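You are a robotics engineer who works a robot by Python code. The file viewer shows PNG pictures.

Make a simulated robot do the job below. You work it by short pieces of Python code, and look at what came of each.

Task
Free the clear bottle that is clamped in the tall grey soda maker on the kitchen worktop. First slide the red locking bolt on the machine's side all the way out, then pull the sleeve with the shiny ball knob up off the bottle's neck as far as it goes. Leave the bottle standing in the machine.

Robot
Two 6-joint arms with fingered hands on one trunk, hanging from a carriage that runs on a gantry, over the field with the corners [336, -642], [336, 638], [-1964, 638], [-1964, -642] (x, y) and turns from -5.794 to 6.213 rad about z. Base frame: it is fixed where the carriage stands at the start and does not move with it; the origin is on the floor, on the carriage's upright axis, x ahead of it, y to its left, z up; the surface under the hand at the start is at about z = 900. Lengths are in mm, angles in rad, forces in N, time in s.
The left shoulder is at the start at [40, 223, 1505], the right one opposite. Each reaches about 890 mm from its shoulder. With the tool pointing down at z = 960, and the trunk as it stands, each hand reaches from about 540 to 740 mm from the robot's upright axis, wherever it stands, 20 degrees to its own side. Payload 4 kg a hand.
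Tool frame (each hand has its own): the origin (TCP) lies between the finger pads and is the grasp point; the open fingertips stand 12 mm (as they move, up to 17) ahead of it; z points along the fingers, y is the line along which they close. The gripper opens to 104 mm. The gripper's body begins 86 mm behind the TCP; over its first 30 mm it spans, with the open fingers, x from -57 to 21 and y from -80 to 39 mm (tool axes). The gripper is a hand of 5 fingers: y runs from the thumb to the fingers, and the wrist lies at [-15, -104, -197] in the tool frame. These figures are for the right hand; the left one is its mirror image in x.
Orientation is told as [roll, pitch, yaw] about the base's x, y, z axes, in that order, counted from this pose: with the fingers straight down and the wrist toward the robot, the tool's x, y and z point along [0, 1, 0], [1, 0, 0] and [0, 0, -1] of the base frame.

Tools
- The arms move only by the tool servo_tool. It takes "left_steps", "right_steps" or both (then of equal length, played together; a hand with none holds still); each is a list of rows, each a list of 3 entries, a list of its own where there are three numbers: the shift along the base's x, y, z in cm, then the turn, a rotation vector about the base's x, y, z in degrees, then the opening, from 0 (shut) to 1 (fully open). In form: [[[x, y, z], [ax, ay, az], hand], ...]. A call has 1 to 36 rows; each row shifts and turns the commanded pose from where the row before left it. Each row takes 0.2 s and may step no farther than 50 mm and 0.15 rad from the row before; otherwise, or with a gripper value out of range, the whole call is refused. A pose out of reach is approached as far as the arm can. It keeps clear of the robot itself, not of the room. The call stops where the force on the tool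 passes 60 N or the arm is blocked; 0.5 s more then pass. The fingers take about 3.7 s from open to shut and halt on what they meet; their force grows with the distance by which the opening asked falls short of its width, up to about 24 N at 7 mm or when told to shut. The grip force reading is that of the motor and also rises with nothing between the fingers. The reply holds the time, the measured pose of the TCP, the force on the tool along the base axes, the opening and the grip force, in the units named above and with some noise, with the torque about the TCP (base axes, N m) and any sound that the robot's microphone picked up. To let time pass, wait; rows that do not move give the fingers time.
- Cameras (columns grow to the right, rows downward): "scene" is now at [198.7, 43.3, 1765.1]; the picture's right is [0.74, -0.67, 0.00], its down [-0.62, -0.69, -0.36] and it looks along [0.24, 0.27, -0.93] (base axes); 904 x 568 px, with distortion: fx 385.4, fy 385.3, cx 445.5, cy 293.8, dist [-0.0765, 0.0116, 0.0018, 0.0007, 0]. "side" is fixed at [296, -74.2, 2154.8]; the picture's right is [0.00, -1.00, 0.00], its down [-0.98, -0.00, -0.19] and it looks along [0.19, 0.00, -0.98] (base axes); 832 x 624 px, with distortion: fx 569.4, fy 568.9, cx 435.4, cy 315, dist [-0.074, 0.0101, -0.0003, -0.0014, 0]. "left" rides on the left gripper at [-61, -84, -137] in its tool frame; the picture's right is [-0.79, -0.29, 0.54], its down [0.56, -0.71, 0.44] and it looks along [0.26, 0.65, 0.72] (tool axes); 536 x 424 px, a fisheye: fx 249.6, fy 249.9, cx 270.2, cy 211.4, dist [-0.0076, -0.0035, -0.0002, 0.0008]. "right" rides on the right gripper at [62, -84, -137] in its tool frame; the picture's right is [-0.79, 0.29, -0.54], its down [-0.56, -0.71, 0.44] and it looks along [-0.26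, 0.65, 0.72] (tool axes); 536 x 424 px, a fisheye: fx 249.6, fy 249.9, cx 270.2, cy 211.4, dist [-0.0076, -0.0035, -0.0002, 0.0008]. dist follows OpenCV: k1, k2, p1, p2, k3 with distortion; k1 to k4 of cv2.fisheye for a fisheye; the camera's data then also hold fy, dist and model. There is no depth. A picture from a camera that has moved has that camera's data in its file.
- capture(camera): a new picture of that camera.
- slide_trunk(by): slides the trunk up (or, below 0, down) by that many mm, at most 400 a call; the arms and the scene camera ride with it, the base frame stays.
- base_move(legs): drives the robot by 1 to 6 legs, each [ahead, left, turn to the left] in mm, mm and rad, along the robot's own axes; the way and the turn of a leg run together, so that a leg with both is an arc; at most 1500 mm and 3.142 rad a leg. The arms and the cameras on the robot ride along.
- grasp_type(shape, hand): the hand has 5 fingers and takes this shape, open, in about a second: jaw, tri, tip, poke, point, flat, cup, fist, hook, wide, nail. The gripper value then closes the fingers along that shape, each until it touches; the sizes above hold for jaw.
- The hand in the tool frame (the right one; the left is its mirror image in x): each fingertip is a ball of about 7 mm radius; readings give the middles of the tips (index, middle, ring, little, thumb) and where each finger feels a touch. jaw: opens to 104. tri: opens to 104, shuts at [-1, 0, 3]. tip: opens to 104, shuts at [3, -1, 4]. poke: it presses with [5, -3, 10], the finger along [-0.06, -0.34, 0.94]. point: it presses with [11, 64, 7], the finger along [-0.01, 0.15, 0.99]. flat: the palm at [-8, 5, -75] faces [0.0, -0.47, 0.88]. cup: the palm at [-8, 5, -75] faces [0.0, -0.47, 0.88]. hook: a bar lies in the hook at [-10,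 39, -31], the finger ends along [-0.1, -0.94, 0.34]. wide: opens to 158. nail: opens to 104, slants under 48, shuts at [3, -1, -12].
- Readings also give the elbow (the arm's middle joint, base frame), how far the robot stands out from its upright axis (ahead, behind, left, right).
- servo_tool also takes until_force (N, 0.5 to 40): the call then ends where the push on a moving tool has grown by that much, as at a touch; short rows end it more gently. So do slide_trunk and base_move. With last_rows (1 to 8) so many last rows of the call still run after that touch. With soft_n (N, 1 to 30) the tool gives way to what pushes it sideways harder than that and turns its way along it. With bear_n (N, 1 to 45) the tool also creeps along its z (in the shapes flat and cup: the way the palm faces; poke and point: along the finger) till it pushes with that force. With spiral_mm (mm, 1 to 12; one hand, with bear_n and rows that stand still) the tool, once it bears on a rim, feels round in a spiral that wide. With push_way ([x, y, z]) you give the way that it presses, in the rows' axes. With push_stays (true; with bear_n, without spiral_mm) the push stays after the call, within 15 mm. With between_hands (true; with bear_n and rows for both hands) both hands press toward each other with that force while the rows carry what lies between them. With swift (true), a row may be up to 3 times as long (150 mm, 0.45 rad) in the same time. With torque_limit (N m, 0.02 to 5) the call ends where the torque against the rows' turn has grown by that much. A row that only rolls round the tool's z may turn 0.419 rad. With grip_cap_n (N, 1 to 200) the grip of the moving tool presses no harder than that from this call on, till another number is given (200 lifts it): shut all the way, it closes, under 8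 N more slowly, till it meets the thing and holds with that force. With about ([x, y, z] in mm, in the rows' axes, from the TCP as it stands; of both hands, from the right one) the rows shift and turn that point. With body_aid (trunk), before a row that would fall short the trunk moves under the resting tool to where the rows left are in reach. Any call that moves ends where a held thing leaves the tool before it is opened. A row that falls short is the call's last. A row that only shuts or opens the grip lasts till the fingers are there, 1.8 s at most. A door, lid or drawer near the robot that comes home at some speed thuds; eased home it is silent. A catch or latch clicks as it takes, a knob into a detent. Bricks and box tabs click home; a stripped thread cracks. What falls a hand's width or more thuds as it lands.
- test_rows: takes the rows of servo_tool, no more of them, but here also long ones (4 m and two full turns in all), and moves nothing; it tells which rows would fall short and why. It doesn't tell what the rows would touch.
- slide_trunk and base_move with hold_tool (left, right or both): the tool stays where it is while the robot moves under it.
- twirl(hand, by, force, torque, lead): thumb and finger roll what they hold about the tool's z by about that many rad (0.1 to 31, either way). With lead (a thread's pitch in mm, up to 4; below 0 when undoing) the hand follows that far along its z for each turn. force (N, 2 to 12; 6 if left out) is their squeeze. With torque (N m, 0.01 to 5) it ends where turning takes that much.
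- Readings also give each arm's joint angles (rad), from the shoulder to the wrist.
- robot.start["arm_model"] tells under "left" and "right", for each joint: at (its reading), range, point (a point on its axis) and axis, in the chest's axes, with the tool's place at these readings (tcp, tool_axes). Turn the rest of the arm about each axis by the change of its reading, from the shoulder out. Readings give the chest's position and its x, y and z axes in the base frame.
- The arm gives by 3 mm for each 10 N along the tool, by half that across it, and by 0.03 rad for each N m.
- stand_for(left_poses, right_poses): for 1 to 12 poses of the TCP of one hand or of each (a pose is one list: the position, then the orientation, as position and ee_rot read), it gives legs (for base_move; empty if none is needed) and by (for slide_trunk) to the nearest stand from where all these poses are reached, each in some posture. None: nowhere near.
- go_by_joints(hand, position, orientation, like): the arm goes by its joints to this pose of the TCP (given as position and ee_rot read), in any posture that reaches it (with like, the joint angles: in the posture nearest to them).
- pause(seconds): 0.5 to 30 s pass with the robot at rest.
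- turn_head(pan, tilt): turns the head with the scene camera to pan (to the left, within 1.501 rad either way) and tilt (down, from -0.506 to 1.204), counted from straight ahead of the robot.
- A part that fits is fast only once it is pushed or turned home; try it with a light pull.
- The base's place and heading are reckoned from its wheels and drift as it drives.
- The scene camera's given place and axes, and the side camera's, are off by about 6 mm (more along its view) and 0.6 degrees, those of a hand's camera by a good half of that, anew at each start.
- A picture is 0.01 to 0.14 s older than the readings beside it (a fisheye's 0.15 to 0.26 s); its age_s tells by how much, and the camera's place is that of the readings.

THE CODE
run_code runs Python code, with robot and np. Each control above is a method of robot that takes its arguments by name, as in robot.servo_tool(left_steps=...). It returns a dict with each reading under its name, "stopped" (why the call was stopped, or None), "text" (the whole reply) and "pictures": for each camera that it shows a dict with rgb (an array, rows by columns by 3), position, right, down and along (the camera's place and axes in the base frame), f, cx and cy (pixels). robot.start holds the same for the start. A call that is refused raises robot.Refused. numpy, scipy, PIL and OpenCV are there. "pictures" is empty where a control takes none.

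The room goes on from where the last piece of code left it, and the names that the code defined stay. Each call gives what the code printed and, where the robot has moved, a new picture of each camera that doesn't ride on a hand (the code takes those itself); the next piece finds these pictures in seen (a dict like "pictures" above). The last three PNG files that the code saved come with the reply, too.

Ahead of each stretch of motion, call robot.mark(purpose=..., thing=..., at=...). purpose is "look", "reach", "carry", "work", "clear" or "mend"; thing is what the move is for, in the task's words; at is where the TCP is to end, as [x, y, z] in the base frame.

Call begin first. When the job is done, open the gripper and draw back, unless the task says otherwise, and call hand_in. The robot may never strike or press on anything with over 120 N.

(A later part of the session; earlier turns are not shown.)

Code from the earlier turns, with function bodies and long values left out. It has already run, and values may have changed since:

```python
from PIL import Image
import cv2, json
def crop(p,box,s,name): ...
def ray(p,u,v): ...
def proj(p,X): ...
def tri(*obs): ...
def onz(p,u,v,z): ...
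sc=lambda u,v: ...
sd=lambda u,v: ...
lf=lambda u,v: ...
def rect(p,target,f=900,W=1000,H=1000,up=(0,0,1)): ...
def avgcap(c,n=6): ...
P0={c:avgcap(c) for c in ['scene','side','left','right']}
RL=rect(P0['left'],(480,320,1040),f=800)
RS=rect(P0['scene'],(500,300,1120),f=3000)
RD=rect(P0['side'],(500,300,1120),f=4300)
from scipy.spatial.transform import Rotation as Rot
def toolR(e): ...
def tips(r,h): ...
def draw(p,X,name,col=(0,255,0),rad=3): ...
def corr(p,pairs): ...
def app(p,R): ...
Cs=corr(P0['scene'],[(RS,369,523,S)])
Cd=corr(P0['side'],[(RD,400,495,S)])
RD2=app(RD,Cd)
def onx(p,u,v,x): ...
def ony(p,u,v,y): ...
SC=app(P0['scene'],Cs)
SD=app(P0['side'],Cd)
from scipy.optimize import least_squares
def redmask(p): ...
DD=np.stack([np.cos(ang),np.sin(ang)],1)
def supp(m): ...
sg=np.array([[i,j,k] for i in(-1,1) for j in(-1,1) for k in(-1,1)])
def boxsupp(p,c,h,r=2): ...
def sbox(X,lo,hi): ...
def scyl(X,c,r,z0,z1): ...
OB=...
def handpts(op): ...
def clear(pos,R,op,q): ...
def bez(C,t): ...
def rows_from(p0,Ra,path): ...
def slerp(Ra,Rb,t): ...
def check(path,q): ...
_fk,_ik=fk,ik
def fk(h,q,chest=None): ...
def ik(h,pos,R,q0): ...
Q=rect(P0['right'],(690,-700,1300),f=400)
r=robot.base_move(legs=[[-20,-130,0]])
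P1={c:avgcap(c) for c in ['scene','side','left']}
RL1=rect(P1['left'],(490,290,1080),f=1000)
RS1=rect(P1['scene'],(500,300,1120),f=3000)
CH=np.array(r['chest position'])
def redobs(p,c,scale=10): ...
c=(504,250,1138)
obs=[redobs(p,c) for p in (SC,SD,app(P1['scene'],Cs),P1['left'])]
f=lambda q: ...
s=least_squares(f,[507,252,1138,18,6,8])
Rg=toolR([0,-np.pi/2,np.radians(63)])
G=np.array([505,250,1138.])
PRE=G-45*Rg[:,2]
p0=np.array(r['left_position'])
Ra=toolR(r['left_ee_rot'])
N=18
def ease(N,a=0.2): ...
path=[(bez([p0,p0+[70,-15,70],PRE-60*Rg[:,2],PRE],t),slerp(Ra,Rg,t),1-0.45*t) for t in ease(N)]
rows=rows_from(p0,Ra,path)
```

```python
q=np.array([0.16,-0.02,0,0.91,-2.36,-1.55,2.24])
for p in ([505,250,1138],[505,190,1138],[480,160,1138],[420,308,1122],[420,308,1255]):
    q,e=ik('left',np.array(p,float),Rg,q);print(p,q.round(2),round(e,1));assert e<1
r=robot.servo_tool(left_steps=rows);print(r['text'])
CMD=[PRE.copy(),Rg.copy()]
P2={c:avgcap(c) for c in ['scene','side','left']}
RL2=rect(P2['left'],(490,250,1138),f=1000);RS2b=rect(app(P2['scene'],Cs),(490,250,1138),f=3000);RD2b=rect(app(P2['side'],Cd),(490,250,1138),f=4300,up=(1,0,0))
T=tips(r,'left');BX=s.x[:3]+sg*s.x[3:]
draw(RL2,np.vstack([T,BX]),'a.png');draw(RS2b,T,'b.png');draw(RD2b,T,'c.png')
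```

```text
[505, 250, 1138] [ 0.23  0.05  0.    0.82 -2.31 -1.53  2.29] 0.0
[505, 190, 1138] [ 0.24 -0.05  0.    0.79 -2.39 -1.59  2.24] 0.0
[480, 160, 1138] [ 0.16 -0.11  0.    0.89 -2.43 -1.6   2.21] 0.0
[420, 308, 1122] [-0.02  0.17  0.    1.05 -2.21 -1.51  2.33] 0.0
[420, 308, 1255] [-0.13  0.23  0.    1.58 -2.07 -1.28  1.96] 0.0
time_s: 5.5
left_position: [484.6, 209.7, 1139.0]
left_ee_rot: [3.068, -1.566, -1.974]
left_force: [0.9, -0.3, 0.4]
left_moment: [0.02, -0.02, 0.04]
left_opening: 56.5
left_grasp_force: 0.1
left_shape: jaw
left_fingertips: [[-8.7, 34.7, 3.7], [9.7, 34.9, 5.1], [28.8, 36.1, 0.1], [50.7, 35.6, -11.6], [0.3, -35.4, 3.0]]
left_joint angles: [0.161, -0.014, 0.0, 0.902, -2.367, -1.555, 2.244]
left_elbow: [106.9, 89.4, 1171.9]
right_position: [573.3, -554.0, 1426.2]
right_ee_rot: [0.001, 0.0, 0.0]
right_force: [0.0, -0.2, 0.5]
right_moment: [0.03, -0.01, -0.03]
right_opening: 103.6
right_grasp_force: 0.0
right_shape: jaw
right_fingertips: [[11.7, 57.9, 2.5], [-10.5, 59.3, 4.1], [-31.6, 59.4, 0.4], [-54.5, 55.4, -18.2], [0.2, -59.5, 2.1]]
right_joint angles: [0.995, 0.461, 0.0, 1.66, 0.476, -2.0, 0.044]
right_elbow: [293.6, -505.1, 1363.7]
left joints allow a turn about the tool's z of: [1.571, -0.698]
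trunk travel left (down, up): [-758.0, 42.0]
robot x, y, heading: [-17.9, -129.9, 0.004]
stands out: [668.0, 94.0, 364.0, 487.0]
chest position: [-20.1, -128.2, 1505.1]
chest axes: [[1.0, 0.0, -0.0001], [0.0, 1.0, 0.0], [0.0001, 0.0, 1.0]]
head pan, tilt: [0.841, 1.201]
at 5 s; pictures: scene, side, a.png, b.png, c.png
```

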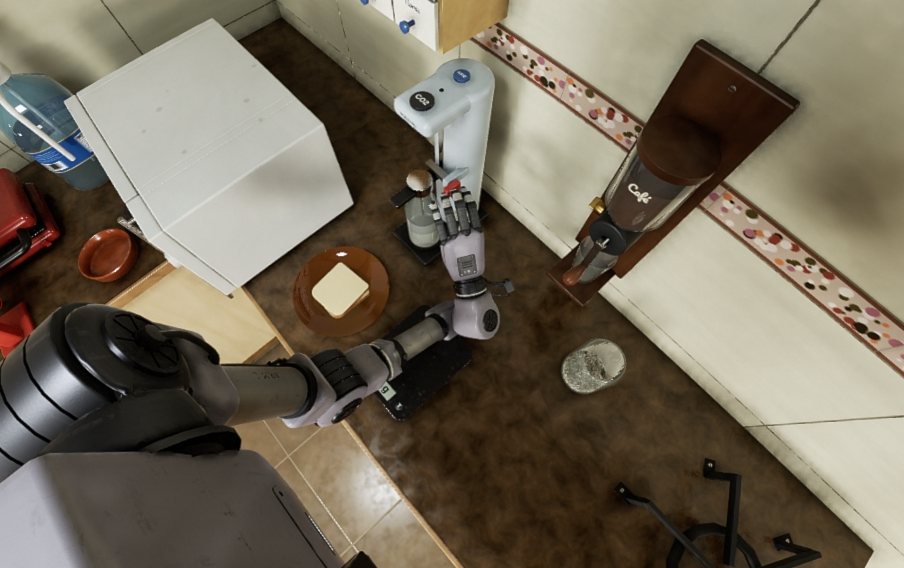

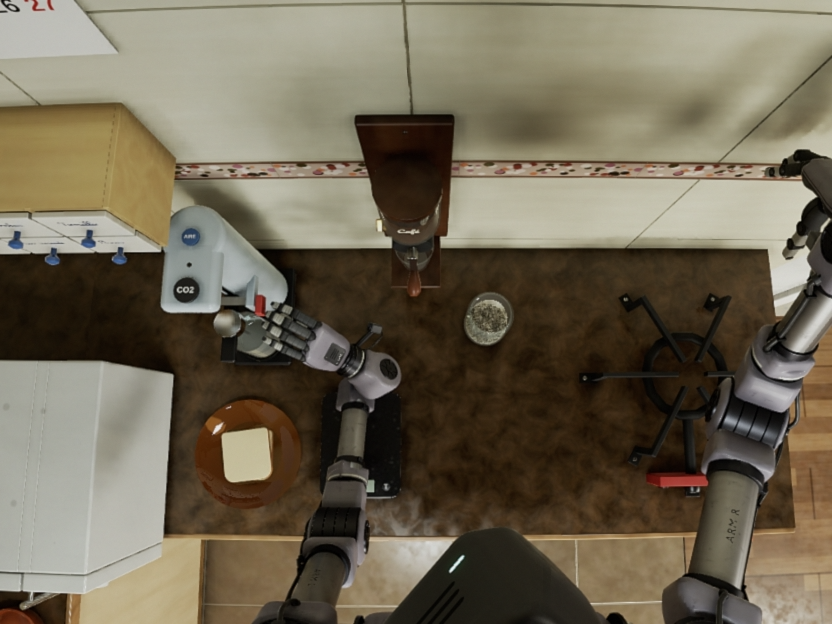

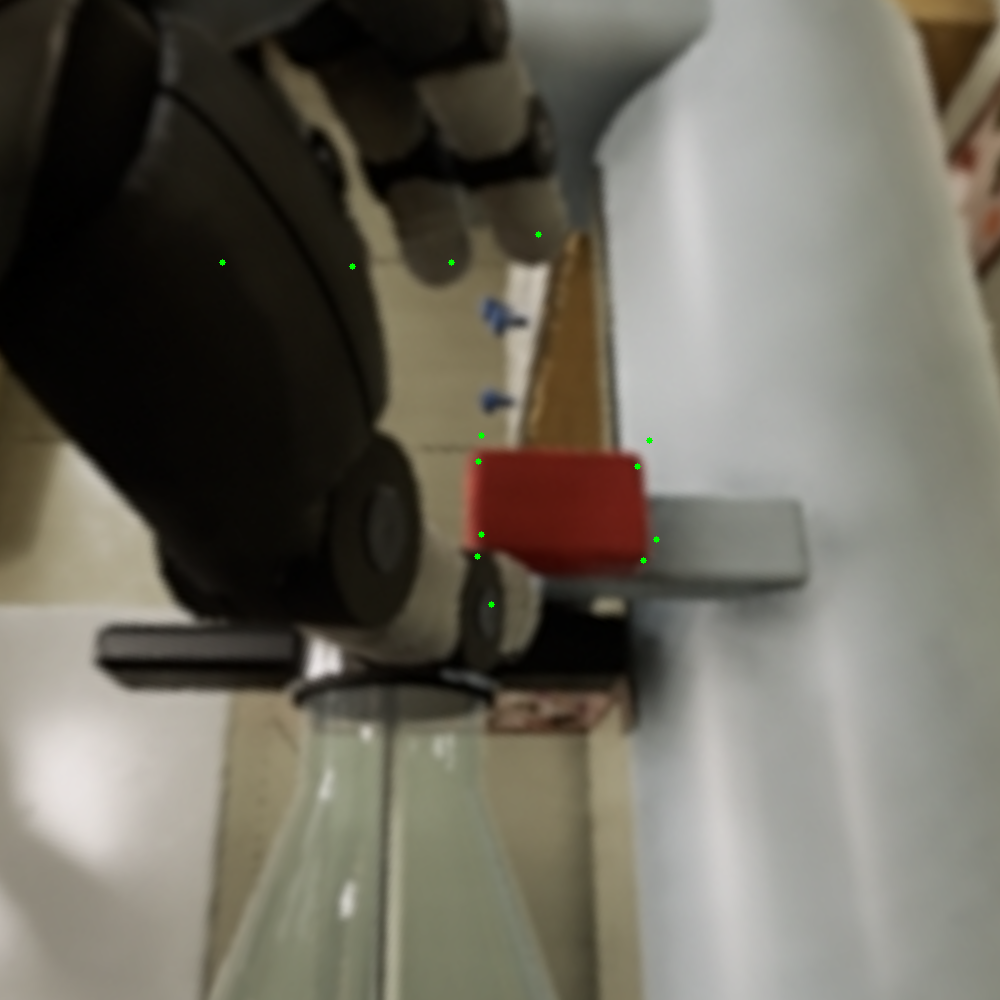

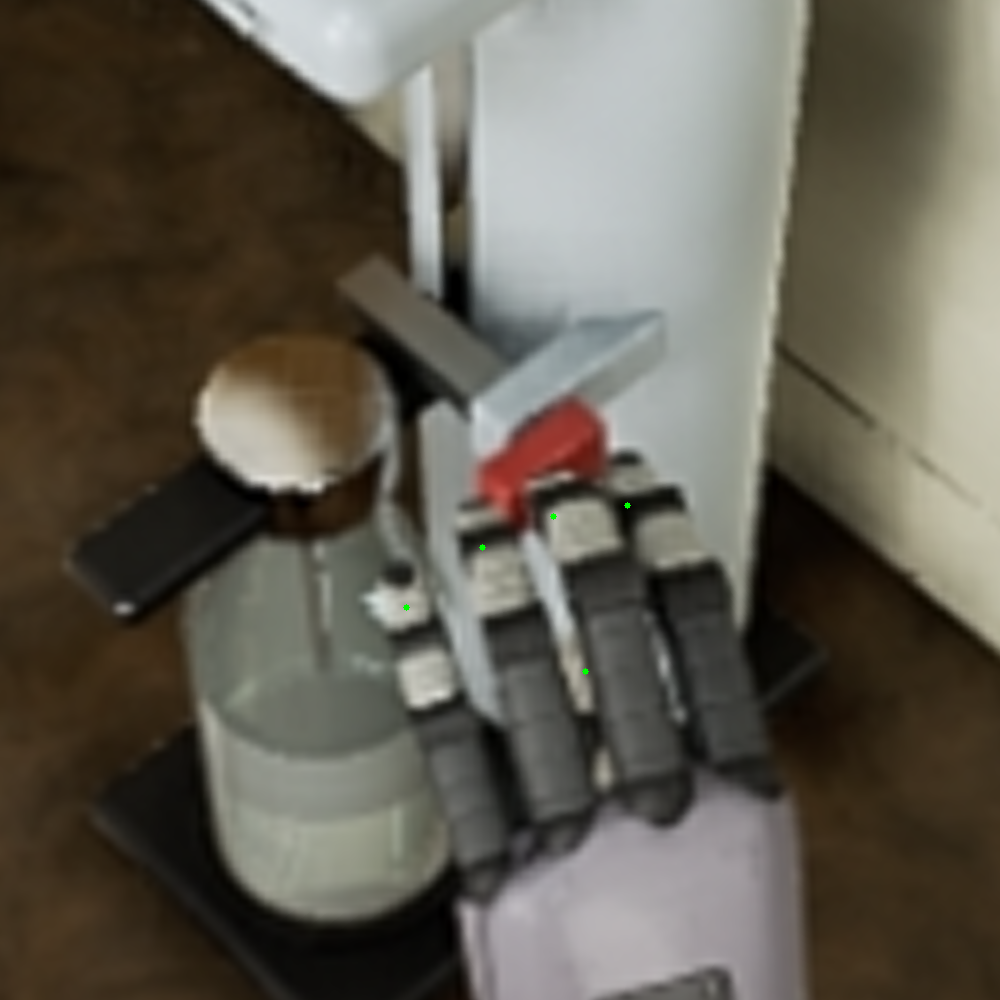

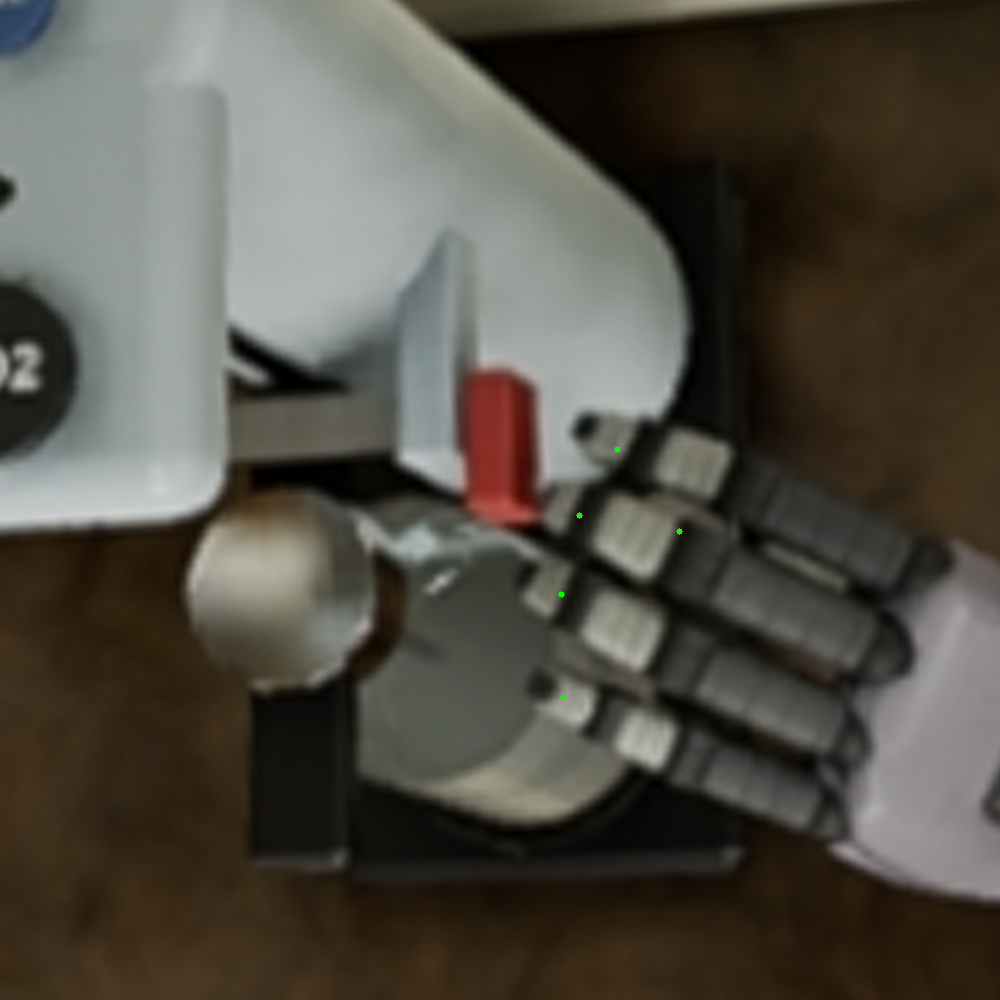

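```python
rpre=r
T0=tips(robot.start,'left');T2=tips(rpre,'left')
RS2raw=app(RS2b,Cs.inv());RD2raw=app(RD2b,Cd.inv())
# views: (picture, parent camera, kind, stage)
def adj(B,par,kind,stage,x):
    o={'left':0,'scene':6,'side':12}[kind];M=np.stack([par['right'],par['down'],par['along']],1)
    q=app(B,Rot.from_rotvec(M@x[o+3:o+6]));q['position']=B['position']+M@x[o:o+3]
    if kind=='left': q=app(q,Rot.from_rotvec(x[21+3*stage:24+3*stage]))
    if stage==0 and kind!='side':
        Rz=Rot.from_rotvec([0,0,x[20]]);pp=Rz.apply(q['position'])+[x[18],x[19],0];q=app(q,Rz);q['position']=pp
    return q
V=dict(L0=(RL,P0['left'],'left',0),L1=(RL1,P1['left'],'left',1),L2=(RL2,P2['left'],'left',2),S0=(RS,P0['scene'],'scene',0),S1=(RS1,P1['scene'],'scene',1),D=(RD,P0['side'],'side',0),D2=(RD2raw,P0['side'],'side',0),S2=(RS2raw,P2['scene'],'scene',2))
PT=dict(top=((469,307,1140),dict(L0=(540,184),L1=(413,317),S0=(369,523),D=(400,495),S1=(364,495))),
 bot=((469,307,1112),dict(L0=(537,286),L1=(416,406),L2=(395,696))),
 tabfr=((402,296,1127),dict(L0=(540,225),L1=(301,354),L2=(106,631),S0=(217,766),D=(186,665),S1=(184,683))),
 tabfl=((402,319,1127),dict(L0=(437,225),L1=(235,355),S0=(154,713),D=(151,598),S1=(139,635))),
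 brk=((560,262,1147),dict(L2=(797,500),S0=(750,380),D=(793,477),S1=(735,410))),
 bbr=((635,247,915),dict(L0=(688,640),L1=(735,830),S0=(874,655),S1=(884,765),D=(978,680))))
def redobs2(p,c):
    B,sp=redobs(p,c);return B,sp
RO=[(redobs(P0['scene'],c),P0['scene'],'scene',0),(redobs(P0['side'],c),P0['side'],'side',0),(redobs(P1['scene'],c),P1['scene'],'scene',1),(redobs(P1['left'],c),P1['left'],'left',1),(redobs(P2['left'],c),P2['left'],'left',2)]
sig=np.r_[[3]*3,[.006]*3,[6]*3,[.0105]*3,[6]*3,[.0105]*3,2,2,.003,[.002]*9]
names=list(PT)
def res(x):
    out=[x[:30]/sig];W={k:adj(*v,x) for k,v in V.items()}
    for i,n in enumerate(names):
        X=x[36+3*i:39+3*i]
        for k,uv in PT[n][1].items():
            out.append((proj(W[k],X)[0]-uv)/W[k]['f']*np.linalg.norm(X-W[k]['position'])/(1.0 if n!='bbr' else 2))
    for (B,sp),par,kind,st in RO:
        e=(boxsupp(adj(B,par,kind,st,x),x[30:33],x[33:36])-sp)/10/2.0
        if st==2: e=e*~((DD[:,0]<-0.01)&(DD[:,1]>0.01))
        out.append(e)
    x0=x.copy();x0[18:30]=0
    for k,X,uv,sg_ in [('L0',T0[0],(408,895),1),('L0',T0[1],(321,882),1),('L2',T2[0],(530,226),1),('L2',T2[1],(436,252),1),('D2',T2[0],(612,437),2.5),('D2',T2[3],(563,697),2.5),('D2',T2[2],(552,590),2.5)]:
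        w=adj(*V[k],x0);out.append((proj(w,X)[0]-uv)/w['f']*np.linalg.norm(X-w['position'])/sg_)
    return np.concatenate(out)
x=np.r_[np.zeros(30),s.x,np.concatenate([PT[n][0] for n in names])]
so=least_squares(res,x,x_scale=np.r_[sig,np.ones(len(x)-30)]);X=so.x
sd_=np.sqrt(np.diag(np.linalg.inv(so.jac.T@so.jac)))
print((X[:30]/sig).round(1),np.std(so.fun));print('red',X[30:36].round(1),sd_[30:36].round(1))
for i,n in enumerate(names): print(n,X[36+3*i:39+3*i].round(1),sd_[36+3*i:39+3*i].round(1))
print(T2.round(1))
```

```text
[ 1.1  1.9  0.6  3.9 -1.5  3.   0.9  0.3 -1.2 -0.3  0.5  0.3 -0.6 -0.1
 -1.3 -0.6  0.7  0.4  0.1  0.4  0.4 -0.2 -0.1 -0.2  0.4 -1.4 -1.3 -1.1
  0.2  0.2] 1.150534399724052
red [ 501.9  243.4 1141.8   16.8    5.9   14.2] [0.7 0.9 0.8 0.3 0.3 0.4]
top [ 468.7  303.2 1140.8] [1.  1.1 0.9]
bot [ 468.1  303.2 1111.5] [1.1 1.3 0.8]
tabfr [ 401.1  294.2 1124.7] [0.8 1.1 0.7]
tabfl [ 401.3  315.3 1125.6] [1.  1.2 0.8]
brk [ 559.   258.5 1144.1] [1.  1.2 1.2]
bbr [631.3 240.  922.3] [2.4 1.7 2.5]
[[ 494.   208.8 1173.7]
 [ 478.3  218.5 1173.9]
 [ 459.   222.8 1175.1]
 [ 434.2  222.5 1174.6]
 [ 485.8  212.7 1103.6]]
at 5 s; pictures: none, as the robot has not moved
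```

```python
def redobs(p,c,scale=10):
    B=rect(p,c,f=scale*np.linalg.norm(np.array(c)-p['position']),W=700,H=700)
    a=B['rgb'].astype(float);s=a[...,0]-a[...,1]-np.maximum(0,a[...,1]-a[...,2]-10)
    m=s>0.5*np.percentile(s[s>40],60)
    n,l,st,_=cv2.connectedComponentsWithStats(m.astype(np.uint8));k=1+np.argmax(st[1:,4])
    B['mask']=l==k
    v,u=np.nonzero(l==k);return B,(np.stack([u,v],1)@DD.T).max(0)
RO=[(redobs(P0['scene'],c),P0['scene'],'scene',0),(redobs(P0['side'],c),P0['side'],'side',0),(redobs(P1['scene'],c),P1['scene'],'scene',1),(redobs(P1['left'],c),P1['left'],'left',1),(redobs(P2['left'],c),P2['left'],'left',2)]
so=least_squares(res,x,x_scale=np.r_[sig,np.ones(len(x)-30)]);X=so.x
print((X[:30]/sig).round(1),np.std(so.fun));print('red',X[30:36].round(1),sd_[30:36].round(1))
for i,n in enumerate(names): print(n,X[36+3*i:39+3*i].round(1),sd_[36+3*i:39+3*i].round(1))
ims=[]
for (B,sp),par,kind,st in RO:
    im=B['rgb'].copy();cs,_=cv2.findContours(B['mask'].astype(np.uint8),cv2.RETR_EXTERNAL,cv2.CHAIN_APPROX_NONE);cv2.drawContours(im,cs,-1,(0,0,255),1)
    for u,v in proj(adj(B,par,kind,st,X),X[30:33]+sg*X[33:36]): cv2.circle(im,(int(u),int(v)),3,(0,255,0),-1)
    ims.append(im[100:600,100:600])
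ims.append(ims[0]*0);Image.fromarray(np.vstack([np.hstack(ims[:3]),np.hstack(ims[3:])])).save('a.png')
```

```text
[ 0.5  0.   1.  -0.4 -0.3  0.7  0.6  0.8  0.2  0.2  0.3  0.4 -0.6  0.1
 -0.5 -0.6  0.4  0.1  0.1  0.6  0.2 -0.2  0.4  0.2  0.6 -0.5 -0.1  0.1
  0.1  0.2] 0.333927235776151
red [ 501.6  248.4 1135.7   17.6    6.3   10.7] [0.7 0.9 0.8 0.3 0.3 0.4]
top [ 468.   307.  1136.8] [1.  1.1 0.9]
bot [ 468.7  306.9 1109.1] [1.1 1.3 0.8]
tabfr [ 400.4  296.6 1123. ] [0.8 1.1 0.7]
tabfl [ 400.5  317.7 1123.3] [1.  1.2 0.8]
brk [ 557.3  260.2 1144.5] [1.  1.2 1.2]
bbr [632.2 246.7 914.9] [2.4 1.7 2.5]
at 5 s; pictures: a.png
```

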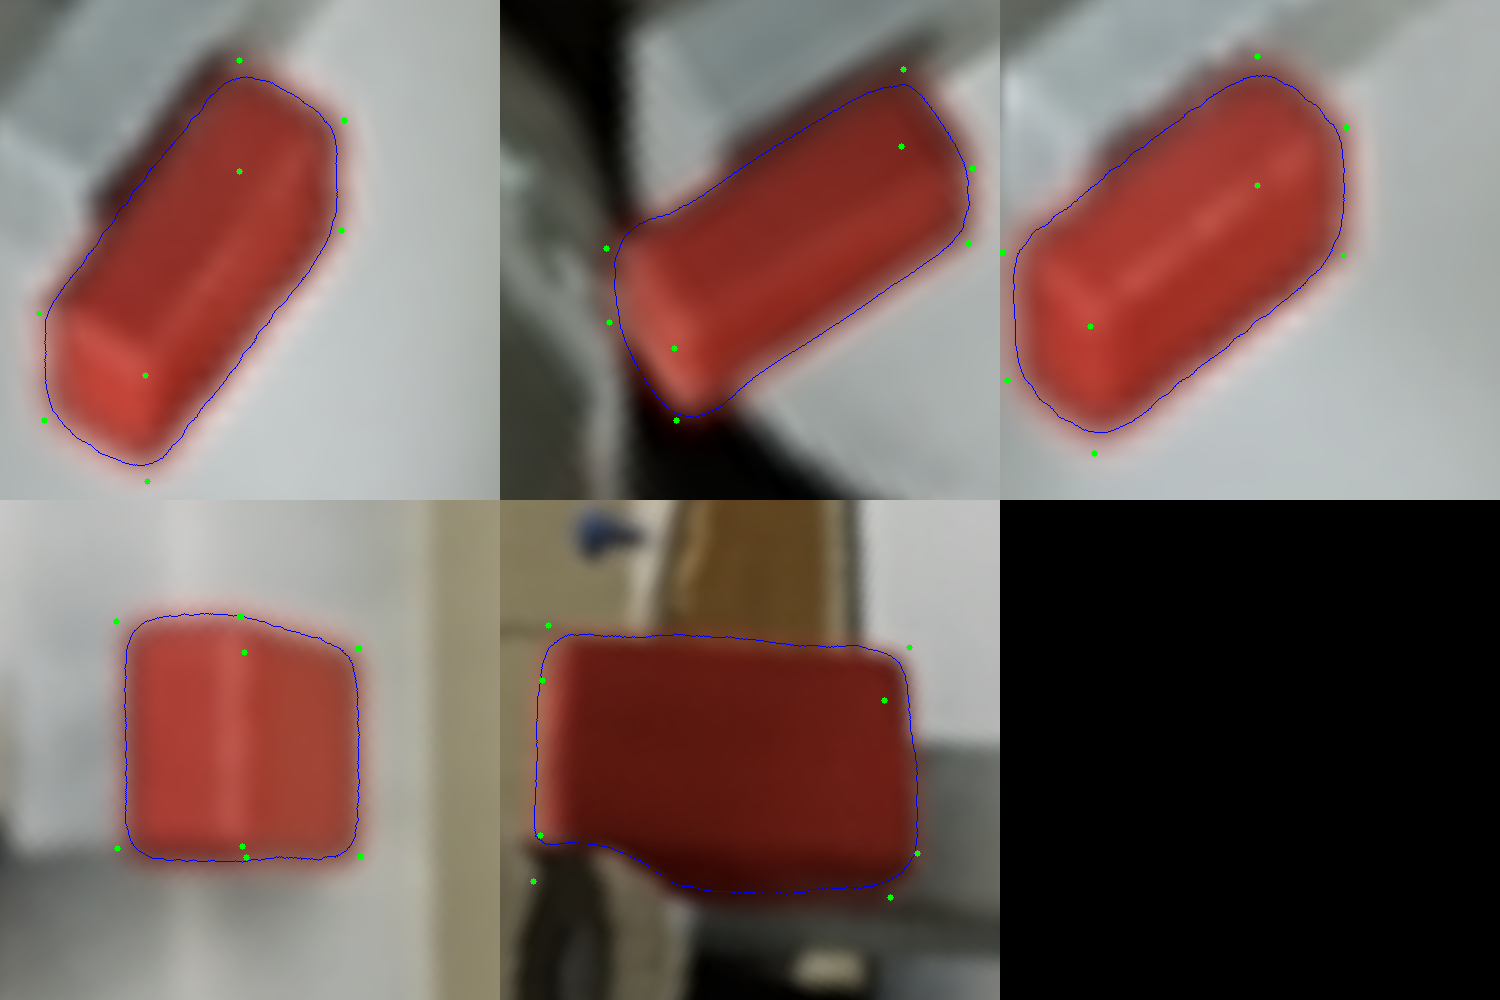

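```python
XC=X.copy()
def cal(p,kind):
    x0=XC.copy();x0[18:30]=0;return adj(p,p,kind,1,x0)
def pose(r): return np.array(r['left_position']),toolR(r['left_ee_rot'])
def show(r):
    print('\n'.join(l for l in r['text'].split('\n') if not l.startswith(('right_','chest axes','head pan','stands','trunk tr'))))
p0,Ra=pose(rpre);Rg=toolR([0,-np.pi/2,np.radians(70)]);G=np.array([501.5,245.8,1136.0])
path=[(p0+(G-p0)*t,slerp(Ra,Rg,t),0.55-0.17*t) for t in (0.15,0.4,0.65,0.85,0.96,1)]
path+=[(G,Rg,0.0),(G,Rg,0.0),(G,Rg,0.0)]
robot.mark(purpose="reach",thing="red locking bolt",at=G.tolist())
r=robot.servo_tool(left_steps=rows_from(p0,Ra,path));show(r)
def look(r,tgt,pts=None):
    Pn={c:cal(avgcap(c,3),c) for c in ['scene','side','left']}
    T=tips(r,'left') if pts is None else np.vstack([tips(r,'left'),pts])
    Vs=[rect(Pn['left'],tgt,f=900),rect(Pn['scene'],tgt,f=3000),rect(Pn['side'],tgt,f=4300,up=(1,0,0))]
    for v,n in zip(Vs,'abc'): draw(v,T,n+'.png',rad=2)
    return Pn,Vs
P3,V3=look(r,(490,250,1138))
```

```text
time_s: 9.6
left_position: [500.9, 245.4, 1135.4]
left_ee_rot: [-1.077, -1.568, 2.301]
left_force: [0.5, -2.6, -0.5]
left_mean force: [0.81, -0.63, 0.09]
left_moment: [-0.02, -0.05, -0.03]
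left_opening: 13.5
left_grasp_force: 23.5
left_shape: jaw
left_fingertips: [[-7.2, 14.4, 5.3], [10.3, 15.1, 4.4], [26.7, 8.1, 0.0], [44.8, 9.1, -12.0], [-0.2, -18.4, 3.6]]
left_touch: [[-6.9, 9.1, 4.7], [9.8, 9.5, 3.3], -, -, [0.6, -13.5, 3.2]]
left_joint angles: [0.305, 0.017, 0.0, 0.682, -2.271, -1.665, 2.243]
left_elbow: [153.7, 102.5, 1187.6]
left joints allow a turn about the tool's z of: [5.061, -0.524]
robot x, y, heading: [-17.9, -129.9, 0.004]
chest position: [-19.8, -128.5, 1506.0]
at 10 s; pictures: scene, side, a.png, b.png, c.png
```

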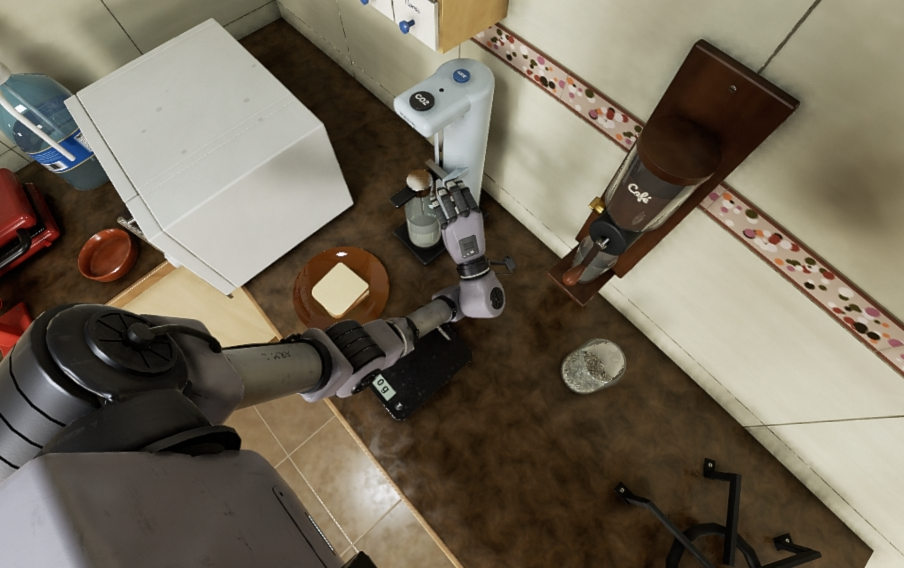

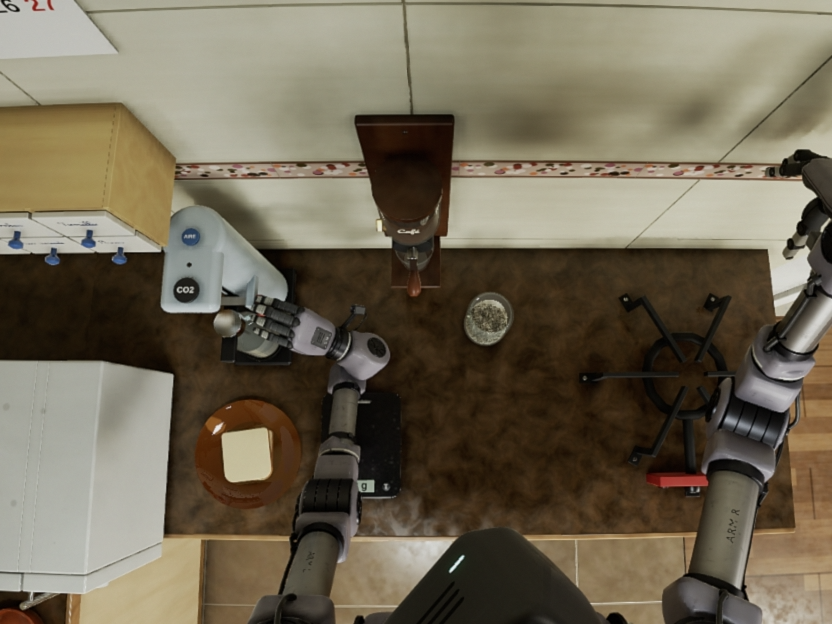

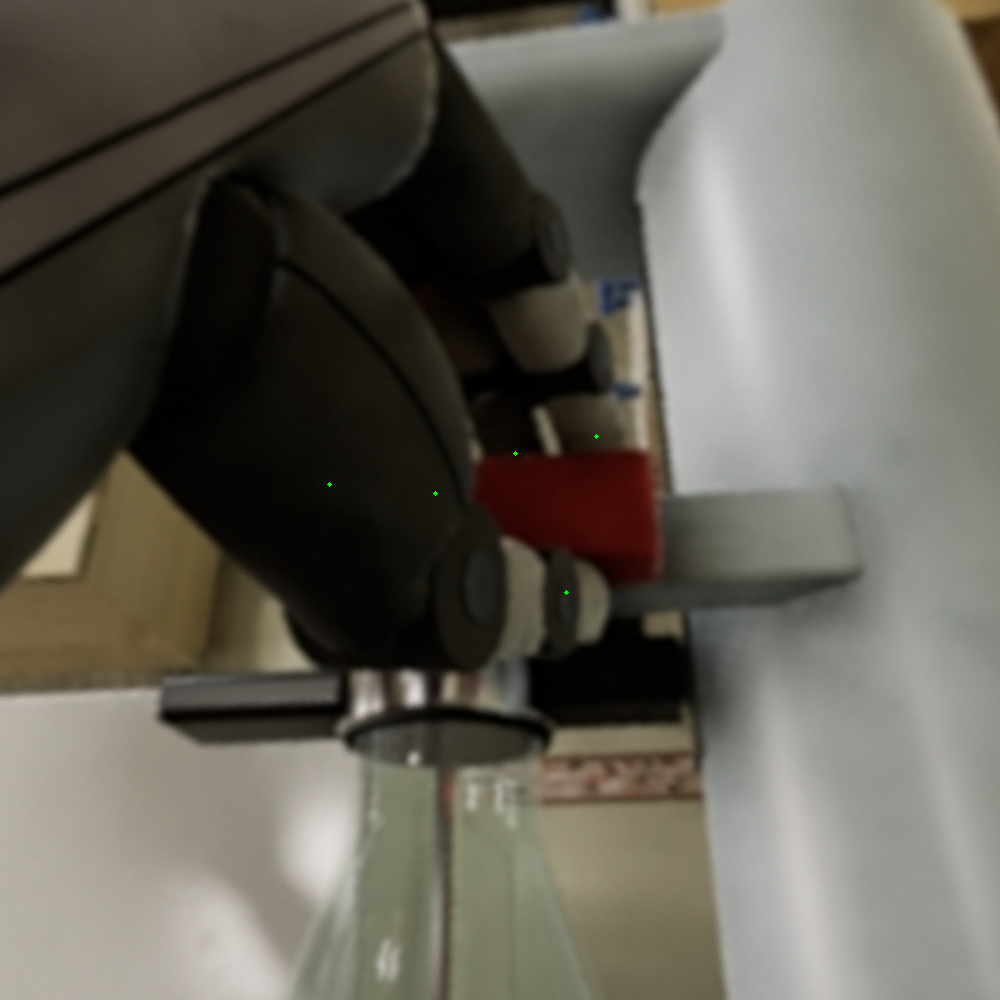

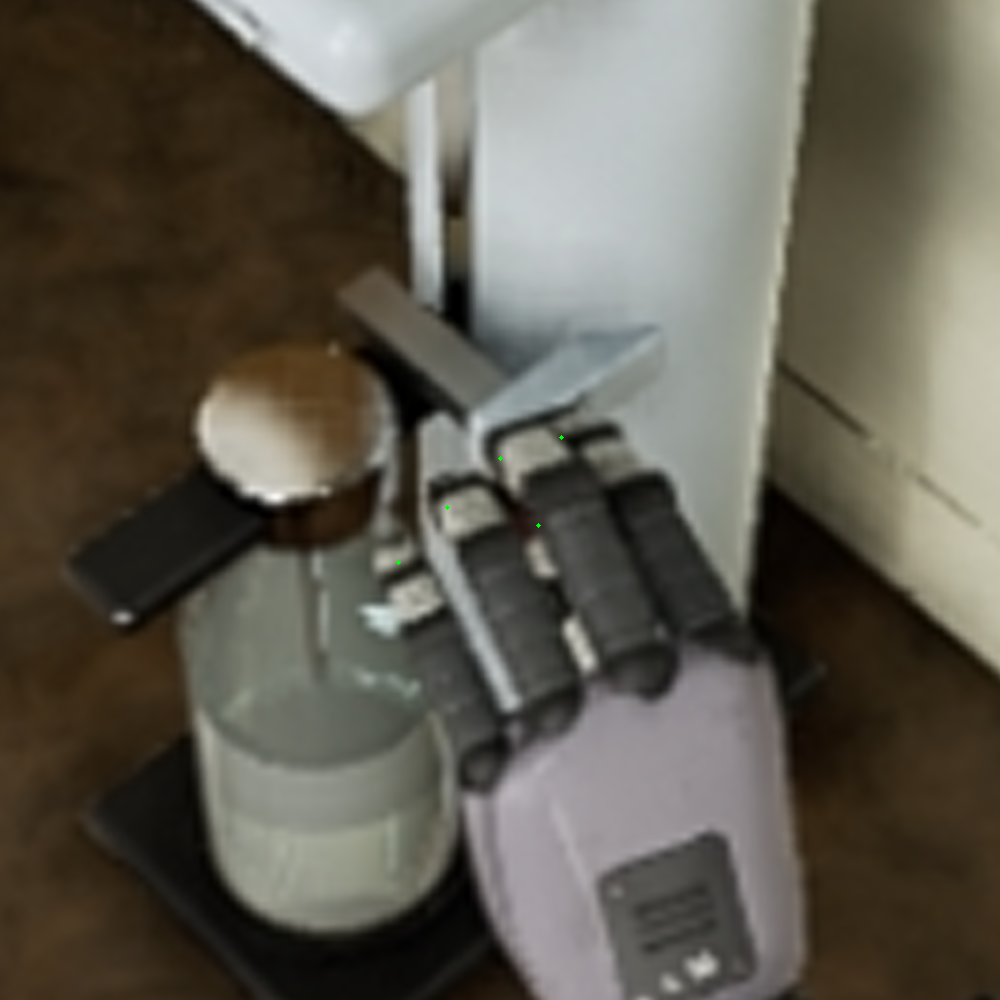

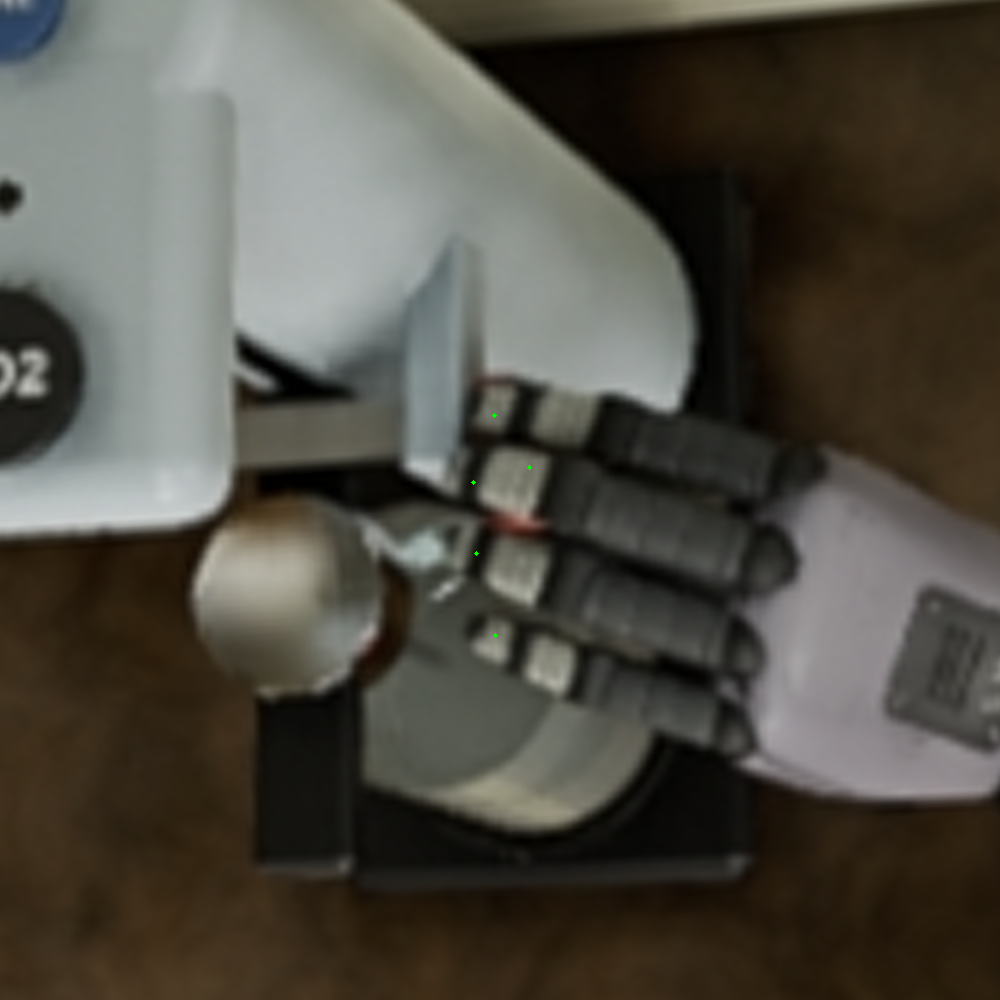

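```python
rgrip=r
robot.mark(purpose="work",thing="red locking bolt",at=[501,195,1136])
r=robot.servo_tool(left_steps=[[[0,-0.4,0],[0,0,0],0]]*16,until_force=12);show(r)
P4,V4=look(r,(490,250,1138))
```

```text
time_s: 13.2
left_position: [504.0, 187.3, 1134.9]
left_ee_rot: [-1.035, -1.568, 2.263]
left_force: [1.2, 7.6, 0.1]
left_moment: [-0.01, -0.08, 0.09]
left_opening: 12.5
left_grasp_force: 23.9
left_shape: jaw
left_fingertips: [[-7.2, 14.4, 5.3], [10.3, 15.1, 4.4], [26.7, 8.1, 0.0], [44.8, 9.1, -12.0], [0.3, -19.0, 3.3]]
left_touch: [[-6.8, 10.2, 4.8], [10.1, 9.5, 3.8], -, -, [-0.3, -14.0, 3.2]]
left_joint angles: [0.339, -0.079, 0.0, 0.621, -2.33, -1.745, 2.21]
left_elbow: [159.7, 66.0, 1194.2]
left joints allow a turn about the tool's z of: [1.745, -0.349]
robot x, y, heading: [-17.9, -129.9, 0.004]
chest position: [-20.3, -128.0, 1504.4]
at 13 s; pictures: scene, side, a.png, b.png, c.png
```

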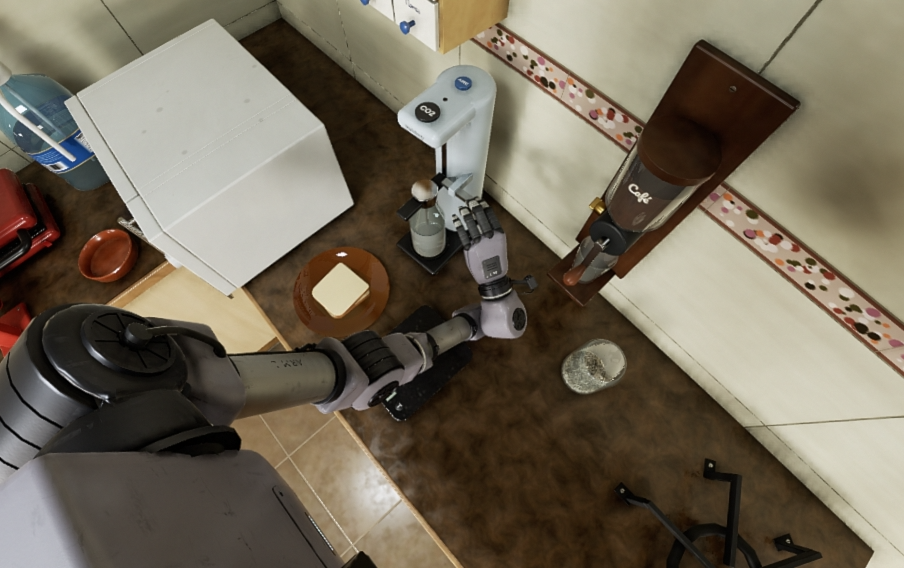

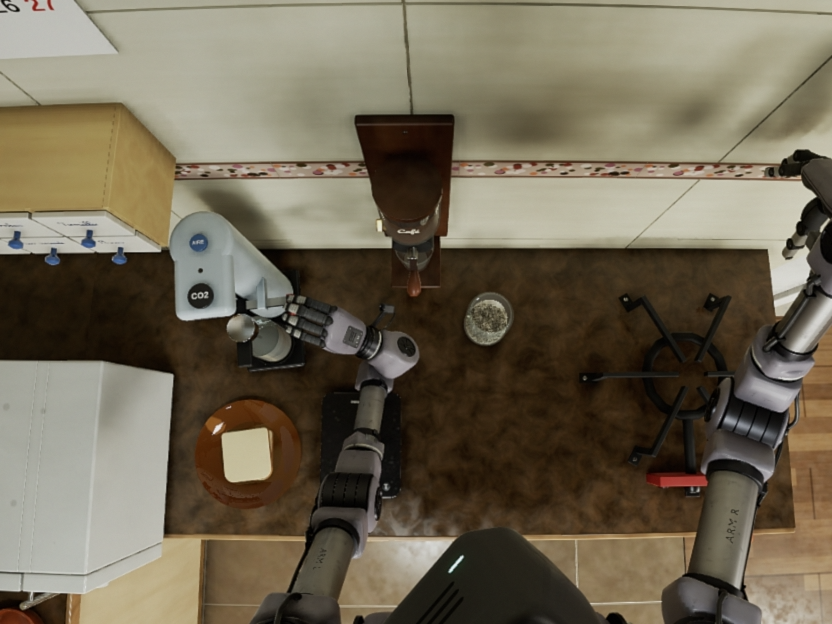

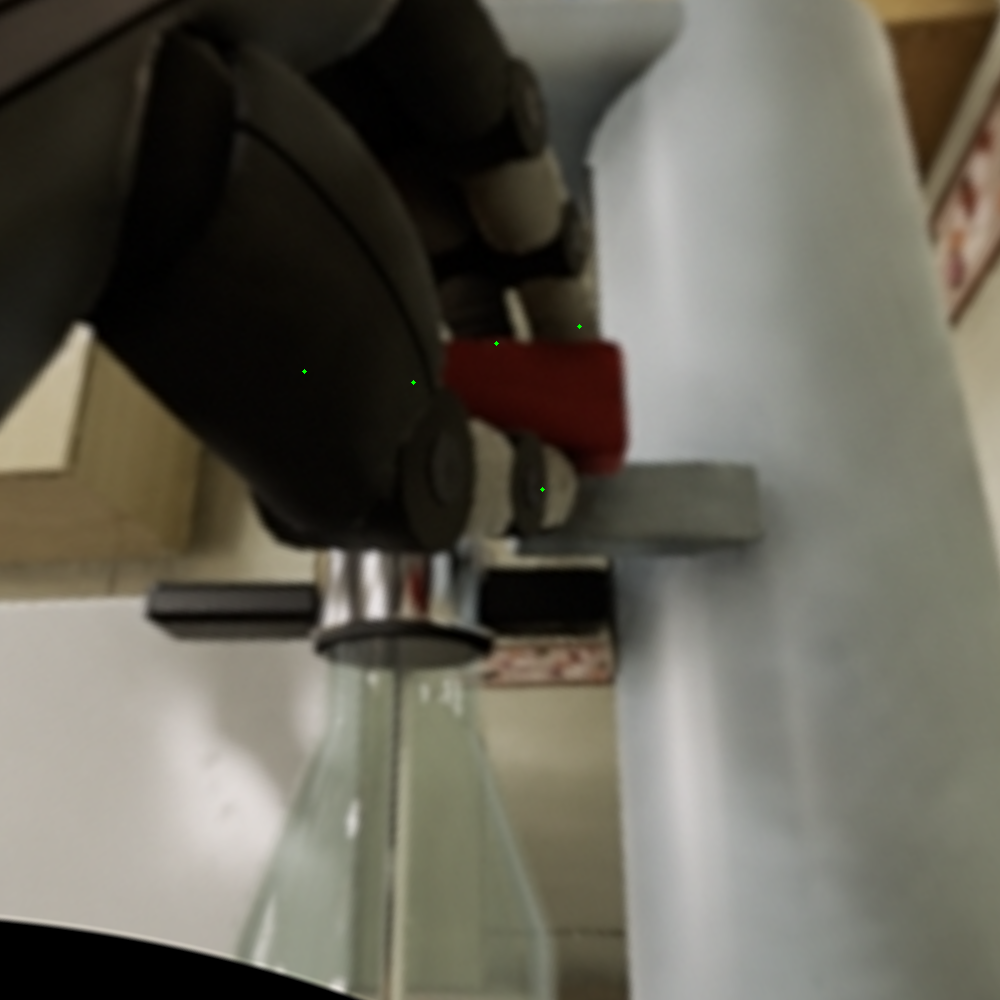

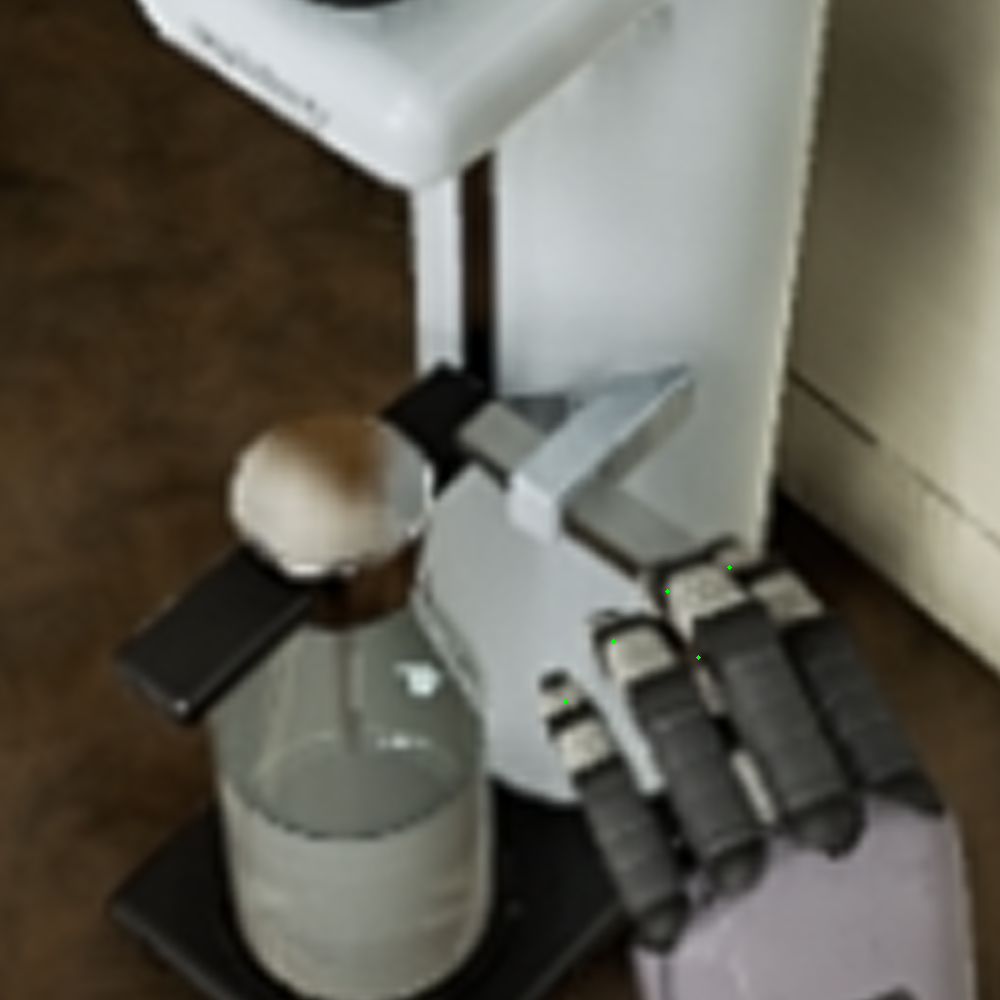

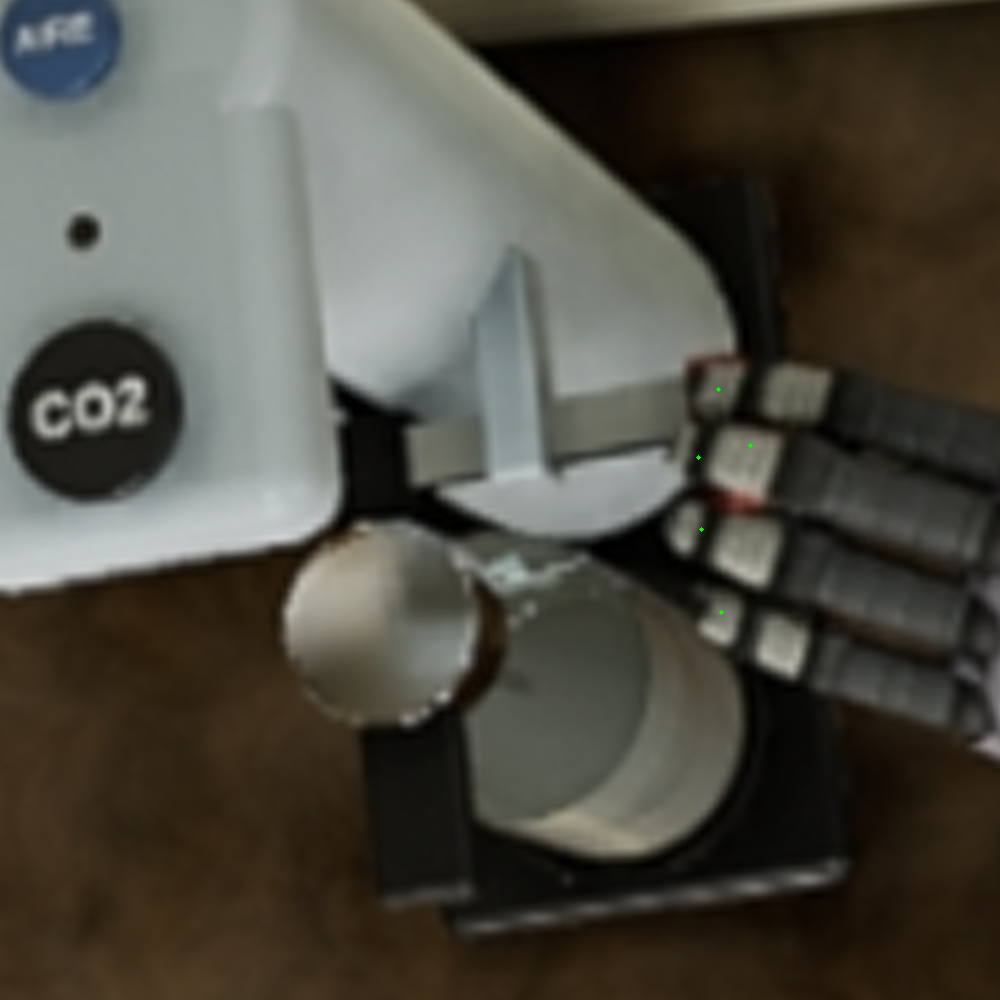

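```python
rpull=r;print(r['stopped'])
tg=(530,305,1130)
Wd=[rect(Pn['side'],tg,f=3000,up=(1,0,0),W=900,H=1000) for Pn in (P3,P4)]
Ws=[rect(Pn['scene'],tg,f=2000,W=700,H=1100) for Pn in (P3,P4)]
Image.fromarray(np.hstack([w['rgb'] for w in Wd])).save('a.png');Image.fromarray(np.hstack([w['rgb'] for w in Ws])).save('b.png')
for nm,Vs,a in (('before',V3,[(291,421),(286,595),(339,293),(470,413),(405,462),(121,617),(346,868),(66,571),(259,866)]),('after',V4,[(332,493),(380,622),(458,432),(512,472),(487,478),(180,708),(464,889),(119,661),(384,897)])):
    print(nm,'sleeve',onz(Vs[1],*a[0],1137),onz(Vs[2],*a[1],1137),tri((Vs[1],*a[0]),(Vs[2],*a[1])))
    print('  bar end',onz(Vs[1],*a[2],1142),'root',onz(Vs[1],*a[3],1142),onz(Vs[2],*a[4],1142))
    print('  tab fr',onz(Vs[1],*a[5],1123),onz(Vs[2],*a[6],1123),'fl',onz(Vs[1],*a[7],1123),onz(Vs[2],*a[8],1123))
print('bar end side',onz(V4[2],411,486,1142),'arm edges',onz(V4[1],382,415,1129),onz(V4[1],443,363,1129),onz(V4[1],490,400,1129))
print('sleeve bottom',ony(V3[0],448,735,307),ony(V4[0],403,644,284))
print('tab fr bottom/top',ony(V3[0],162,718,295),ony(V3[0],164,677,295),ony(V4[0],148,617,266),ony(V4[0],150,584,266))
```

```text
None
before sleeve [ 467.2  307.  1137. ] [ 468.6  307.7 1137. ] (array([ 469.2,  309.4, 1132.9]), [0.2, 0.2])
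  bar end [ 502.8  328.7 1142. ] root [ 501.3  274.1 1142. ] [ 500.4  274.  1142. ]
  tab fr [ 400.1  296.3 1123. ] [ 399.6  295.9 1123. ] fl [ 398.5  317.4 1123. ] [ 400.8  319.7 1123. ]
after sleeve [ 459.8  281.6 1137. ] [ 460.4  282.3 1137. ] (array([ 460.8,  283. , 1134.7]), [0.0, 0.0])
  bar end [ 494.8  271.5 1142. ] root [ 496.4  252.4 1142. ] [ 495.1  252.2 1142. ]
  tab fr [ 394.   264.4 1123. ] [ 393.4  264.3 1123. ] fl [ 391.4  286.  1123. ] [ 391.9  285.6 1123. ]
bar end side [ 494.1  272.4 1142. ] arm edges [ 490.2  297.2 1129. ] [ 514.3  299.5 1129. ] [ 515.1  281.4 1129. ]
sleeve bottom [ 468.7  307.  1107.3] [ 458.6  284.  1109.5]
tab fr bottom/top [ 401.7  295.  1110.9] [ 400.2  295.  1121. ] [ 391.6  266.  1114.7] [ 390.8  266.  1124.1]
at 13 s; pictures: a.png, b.png
```

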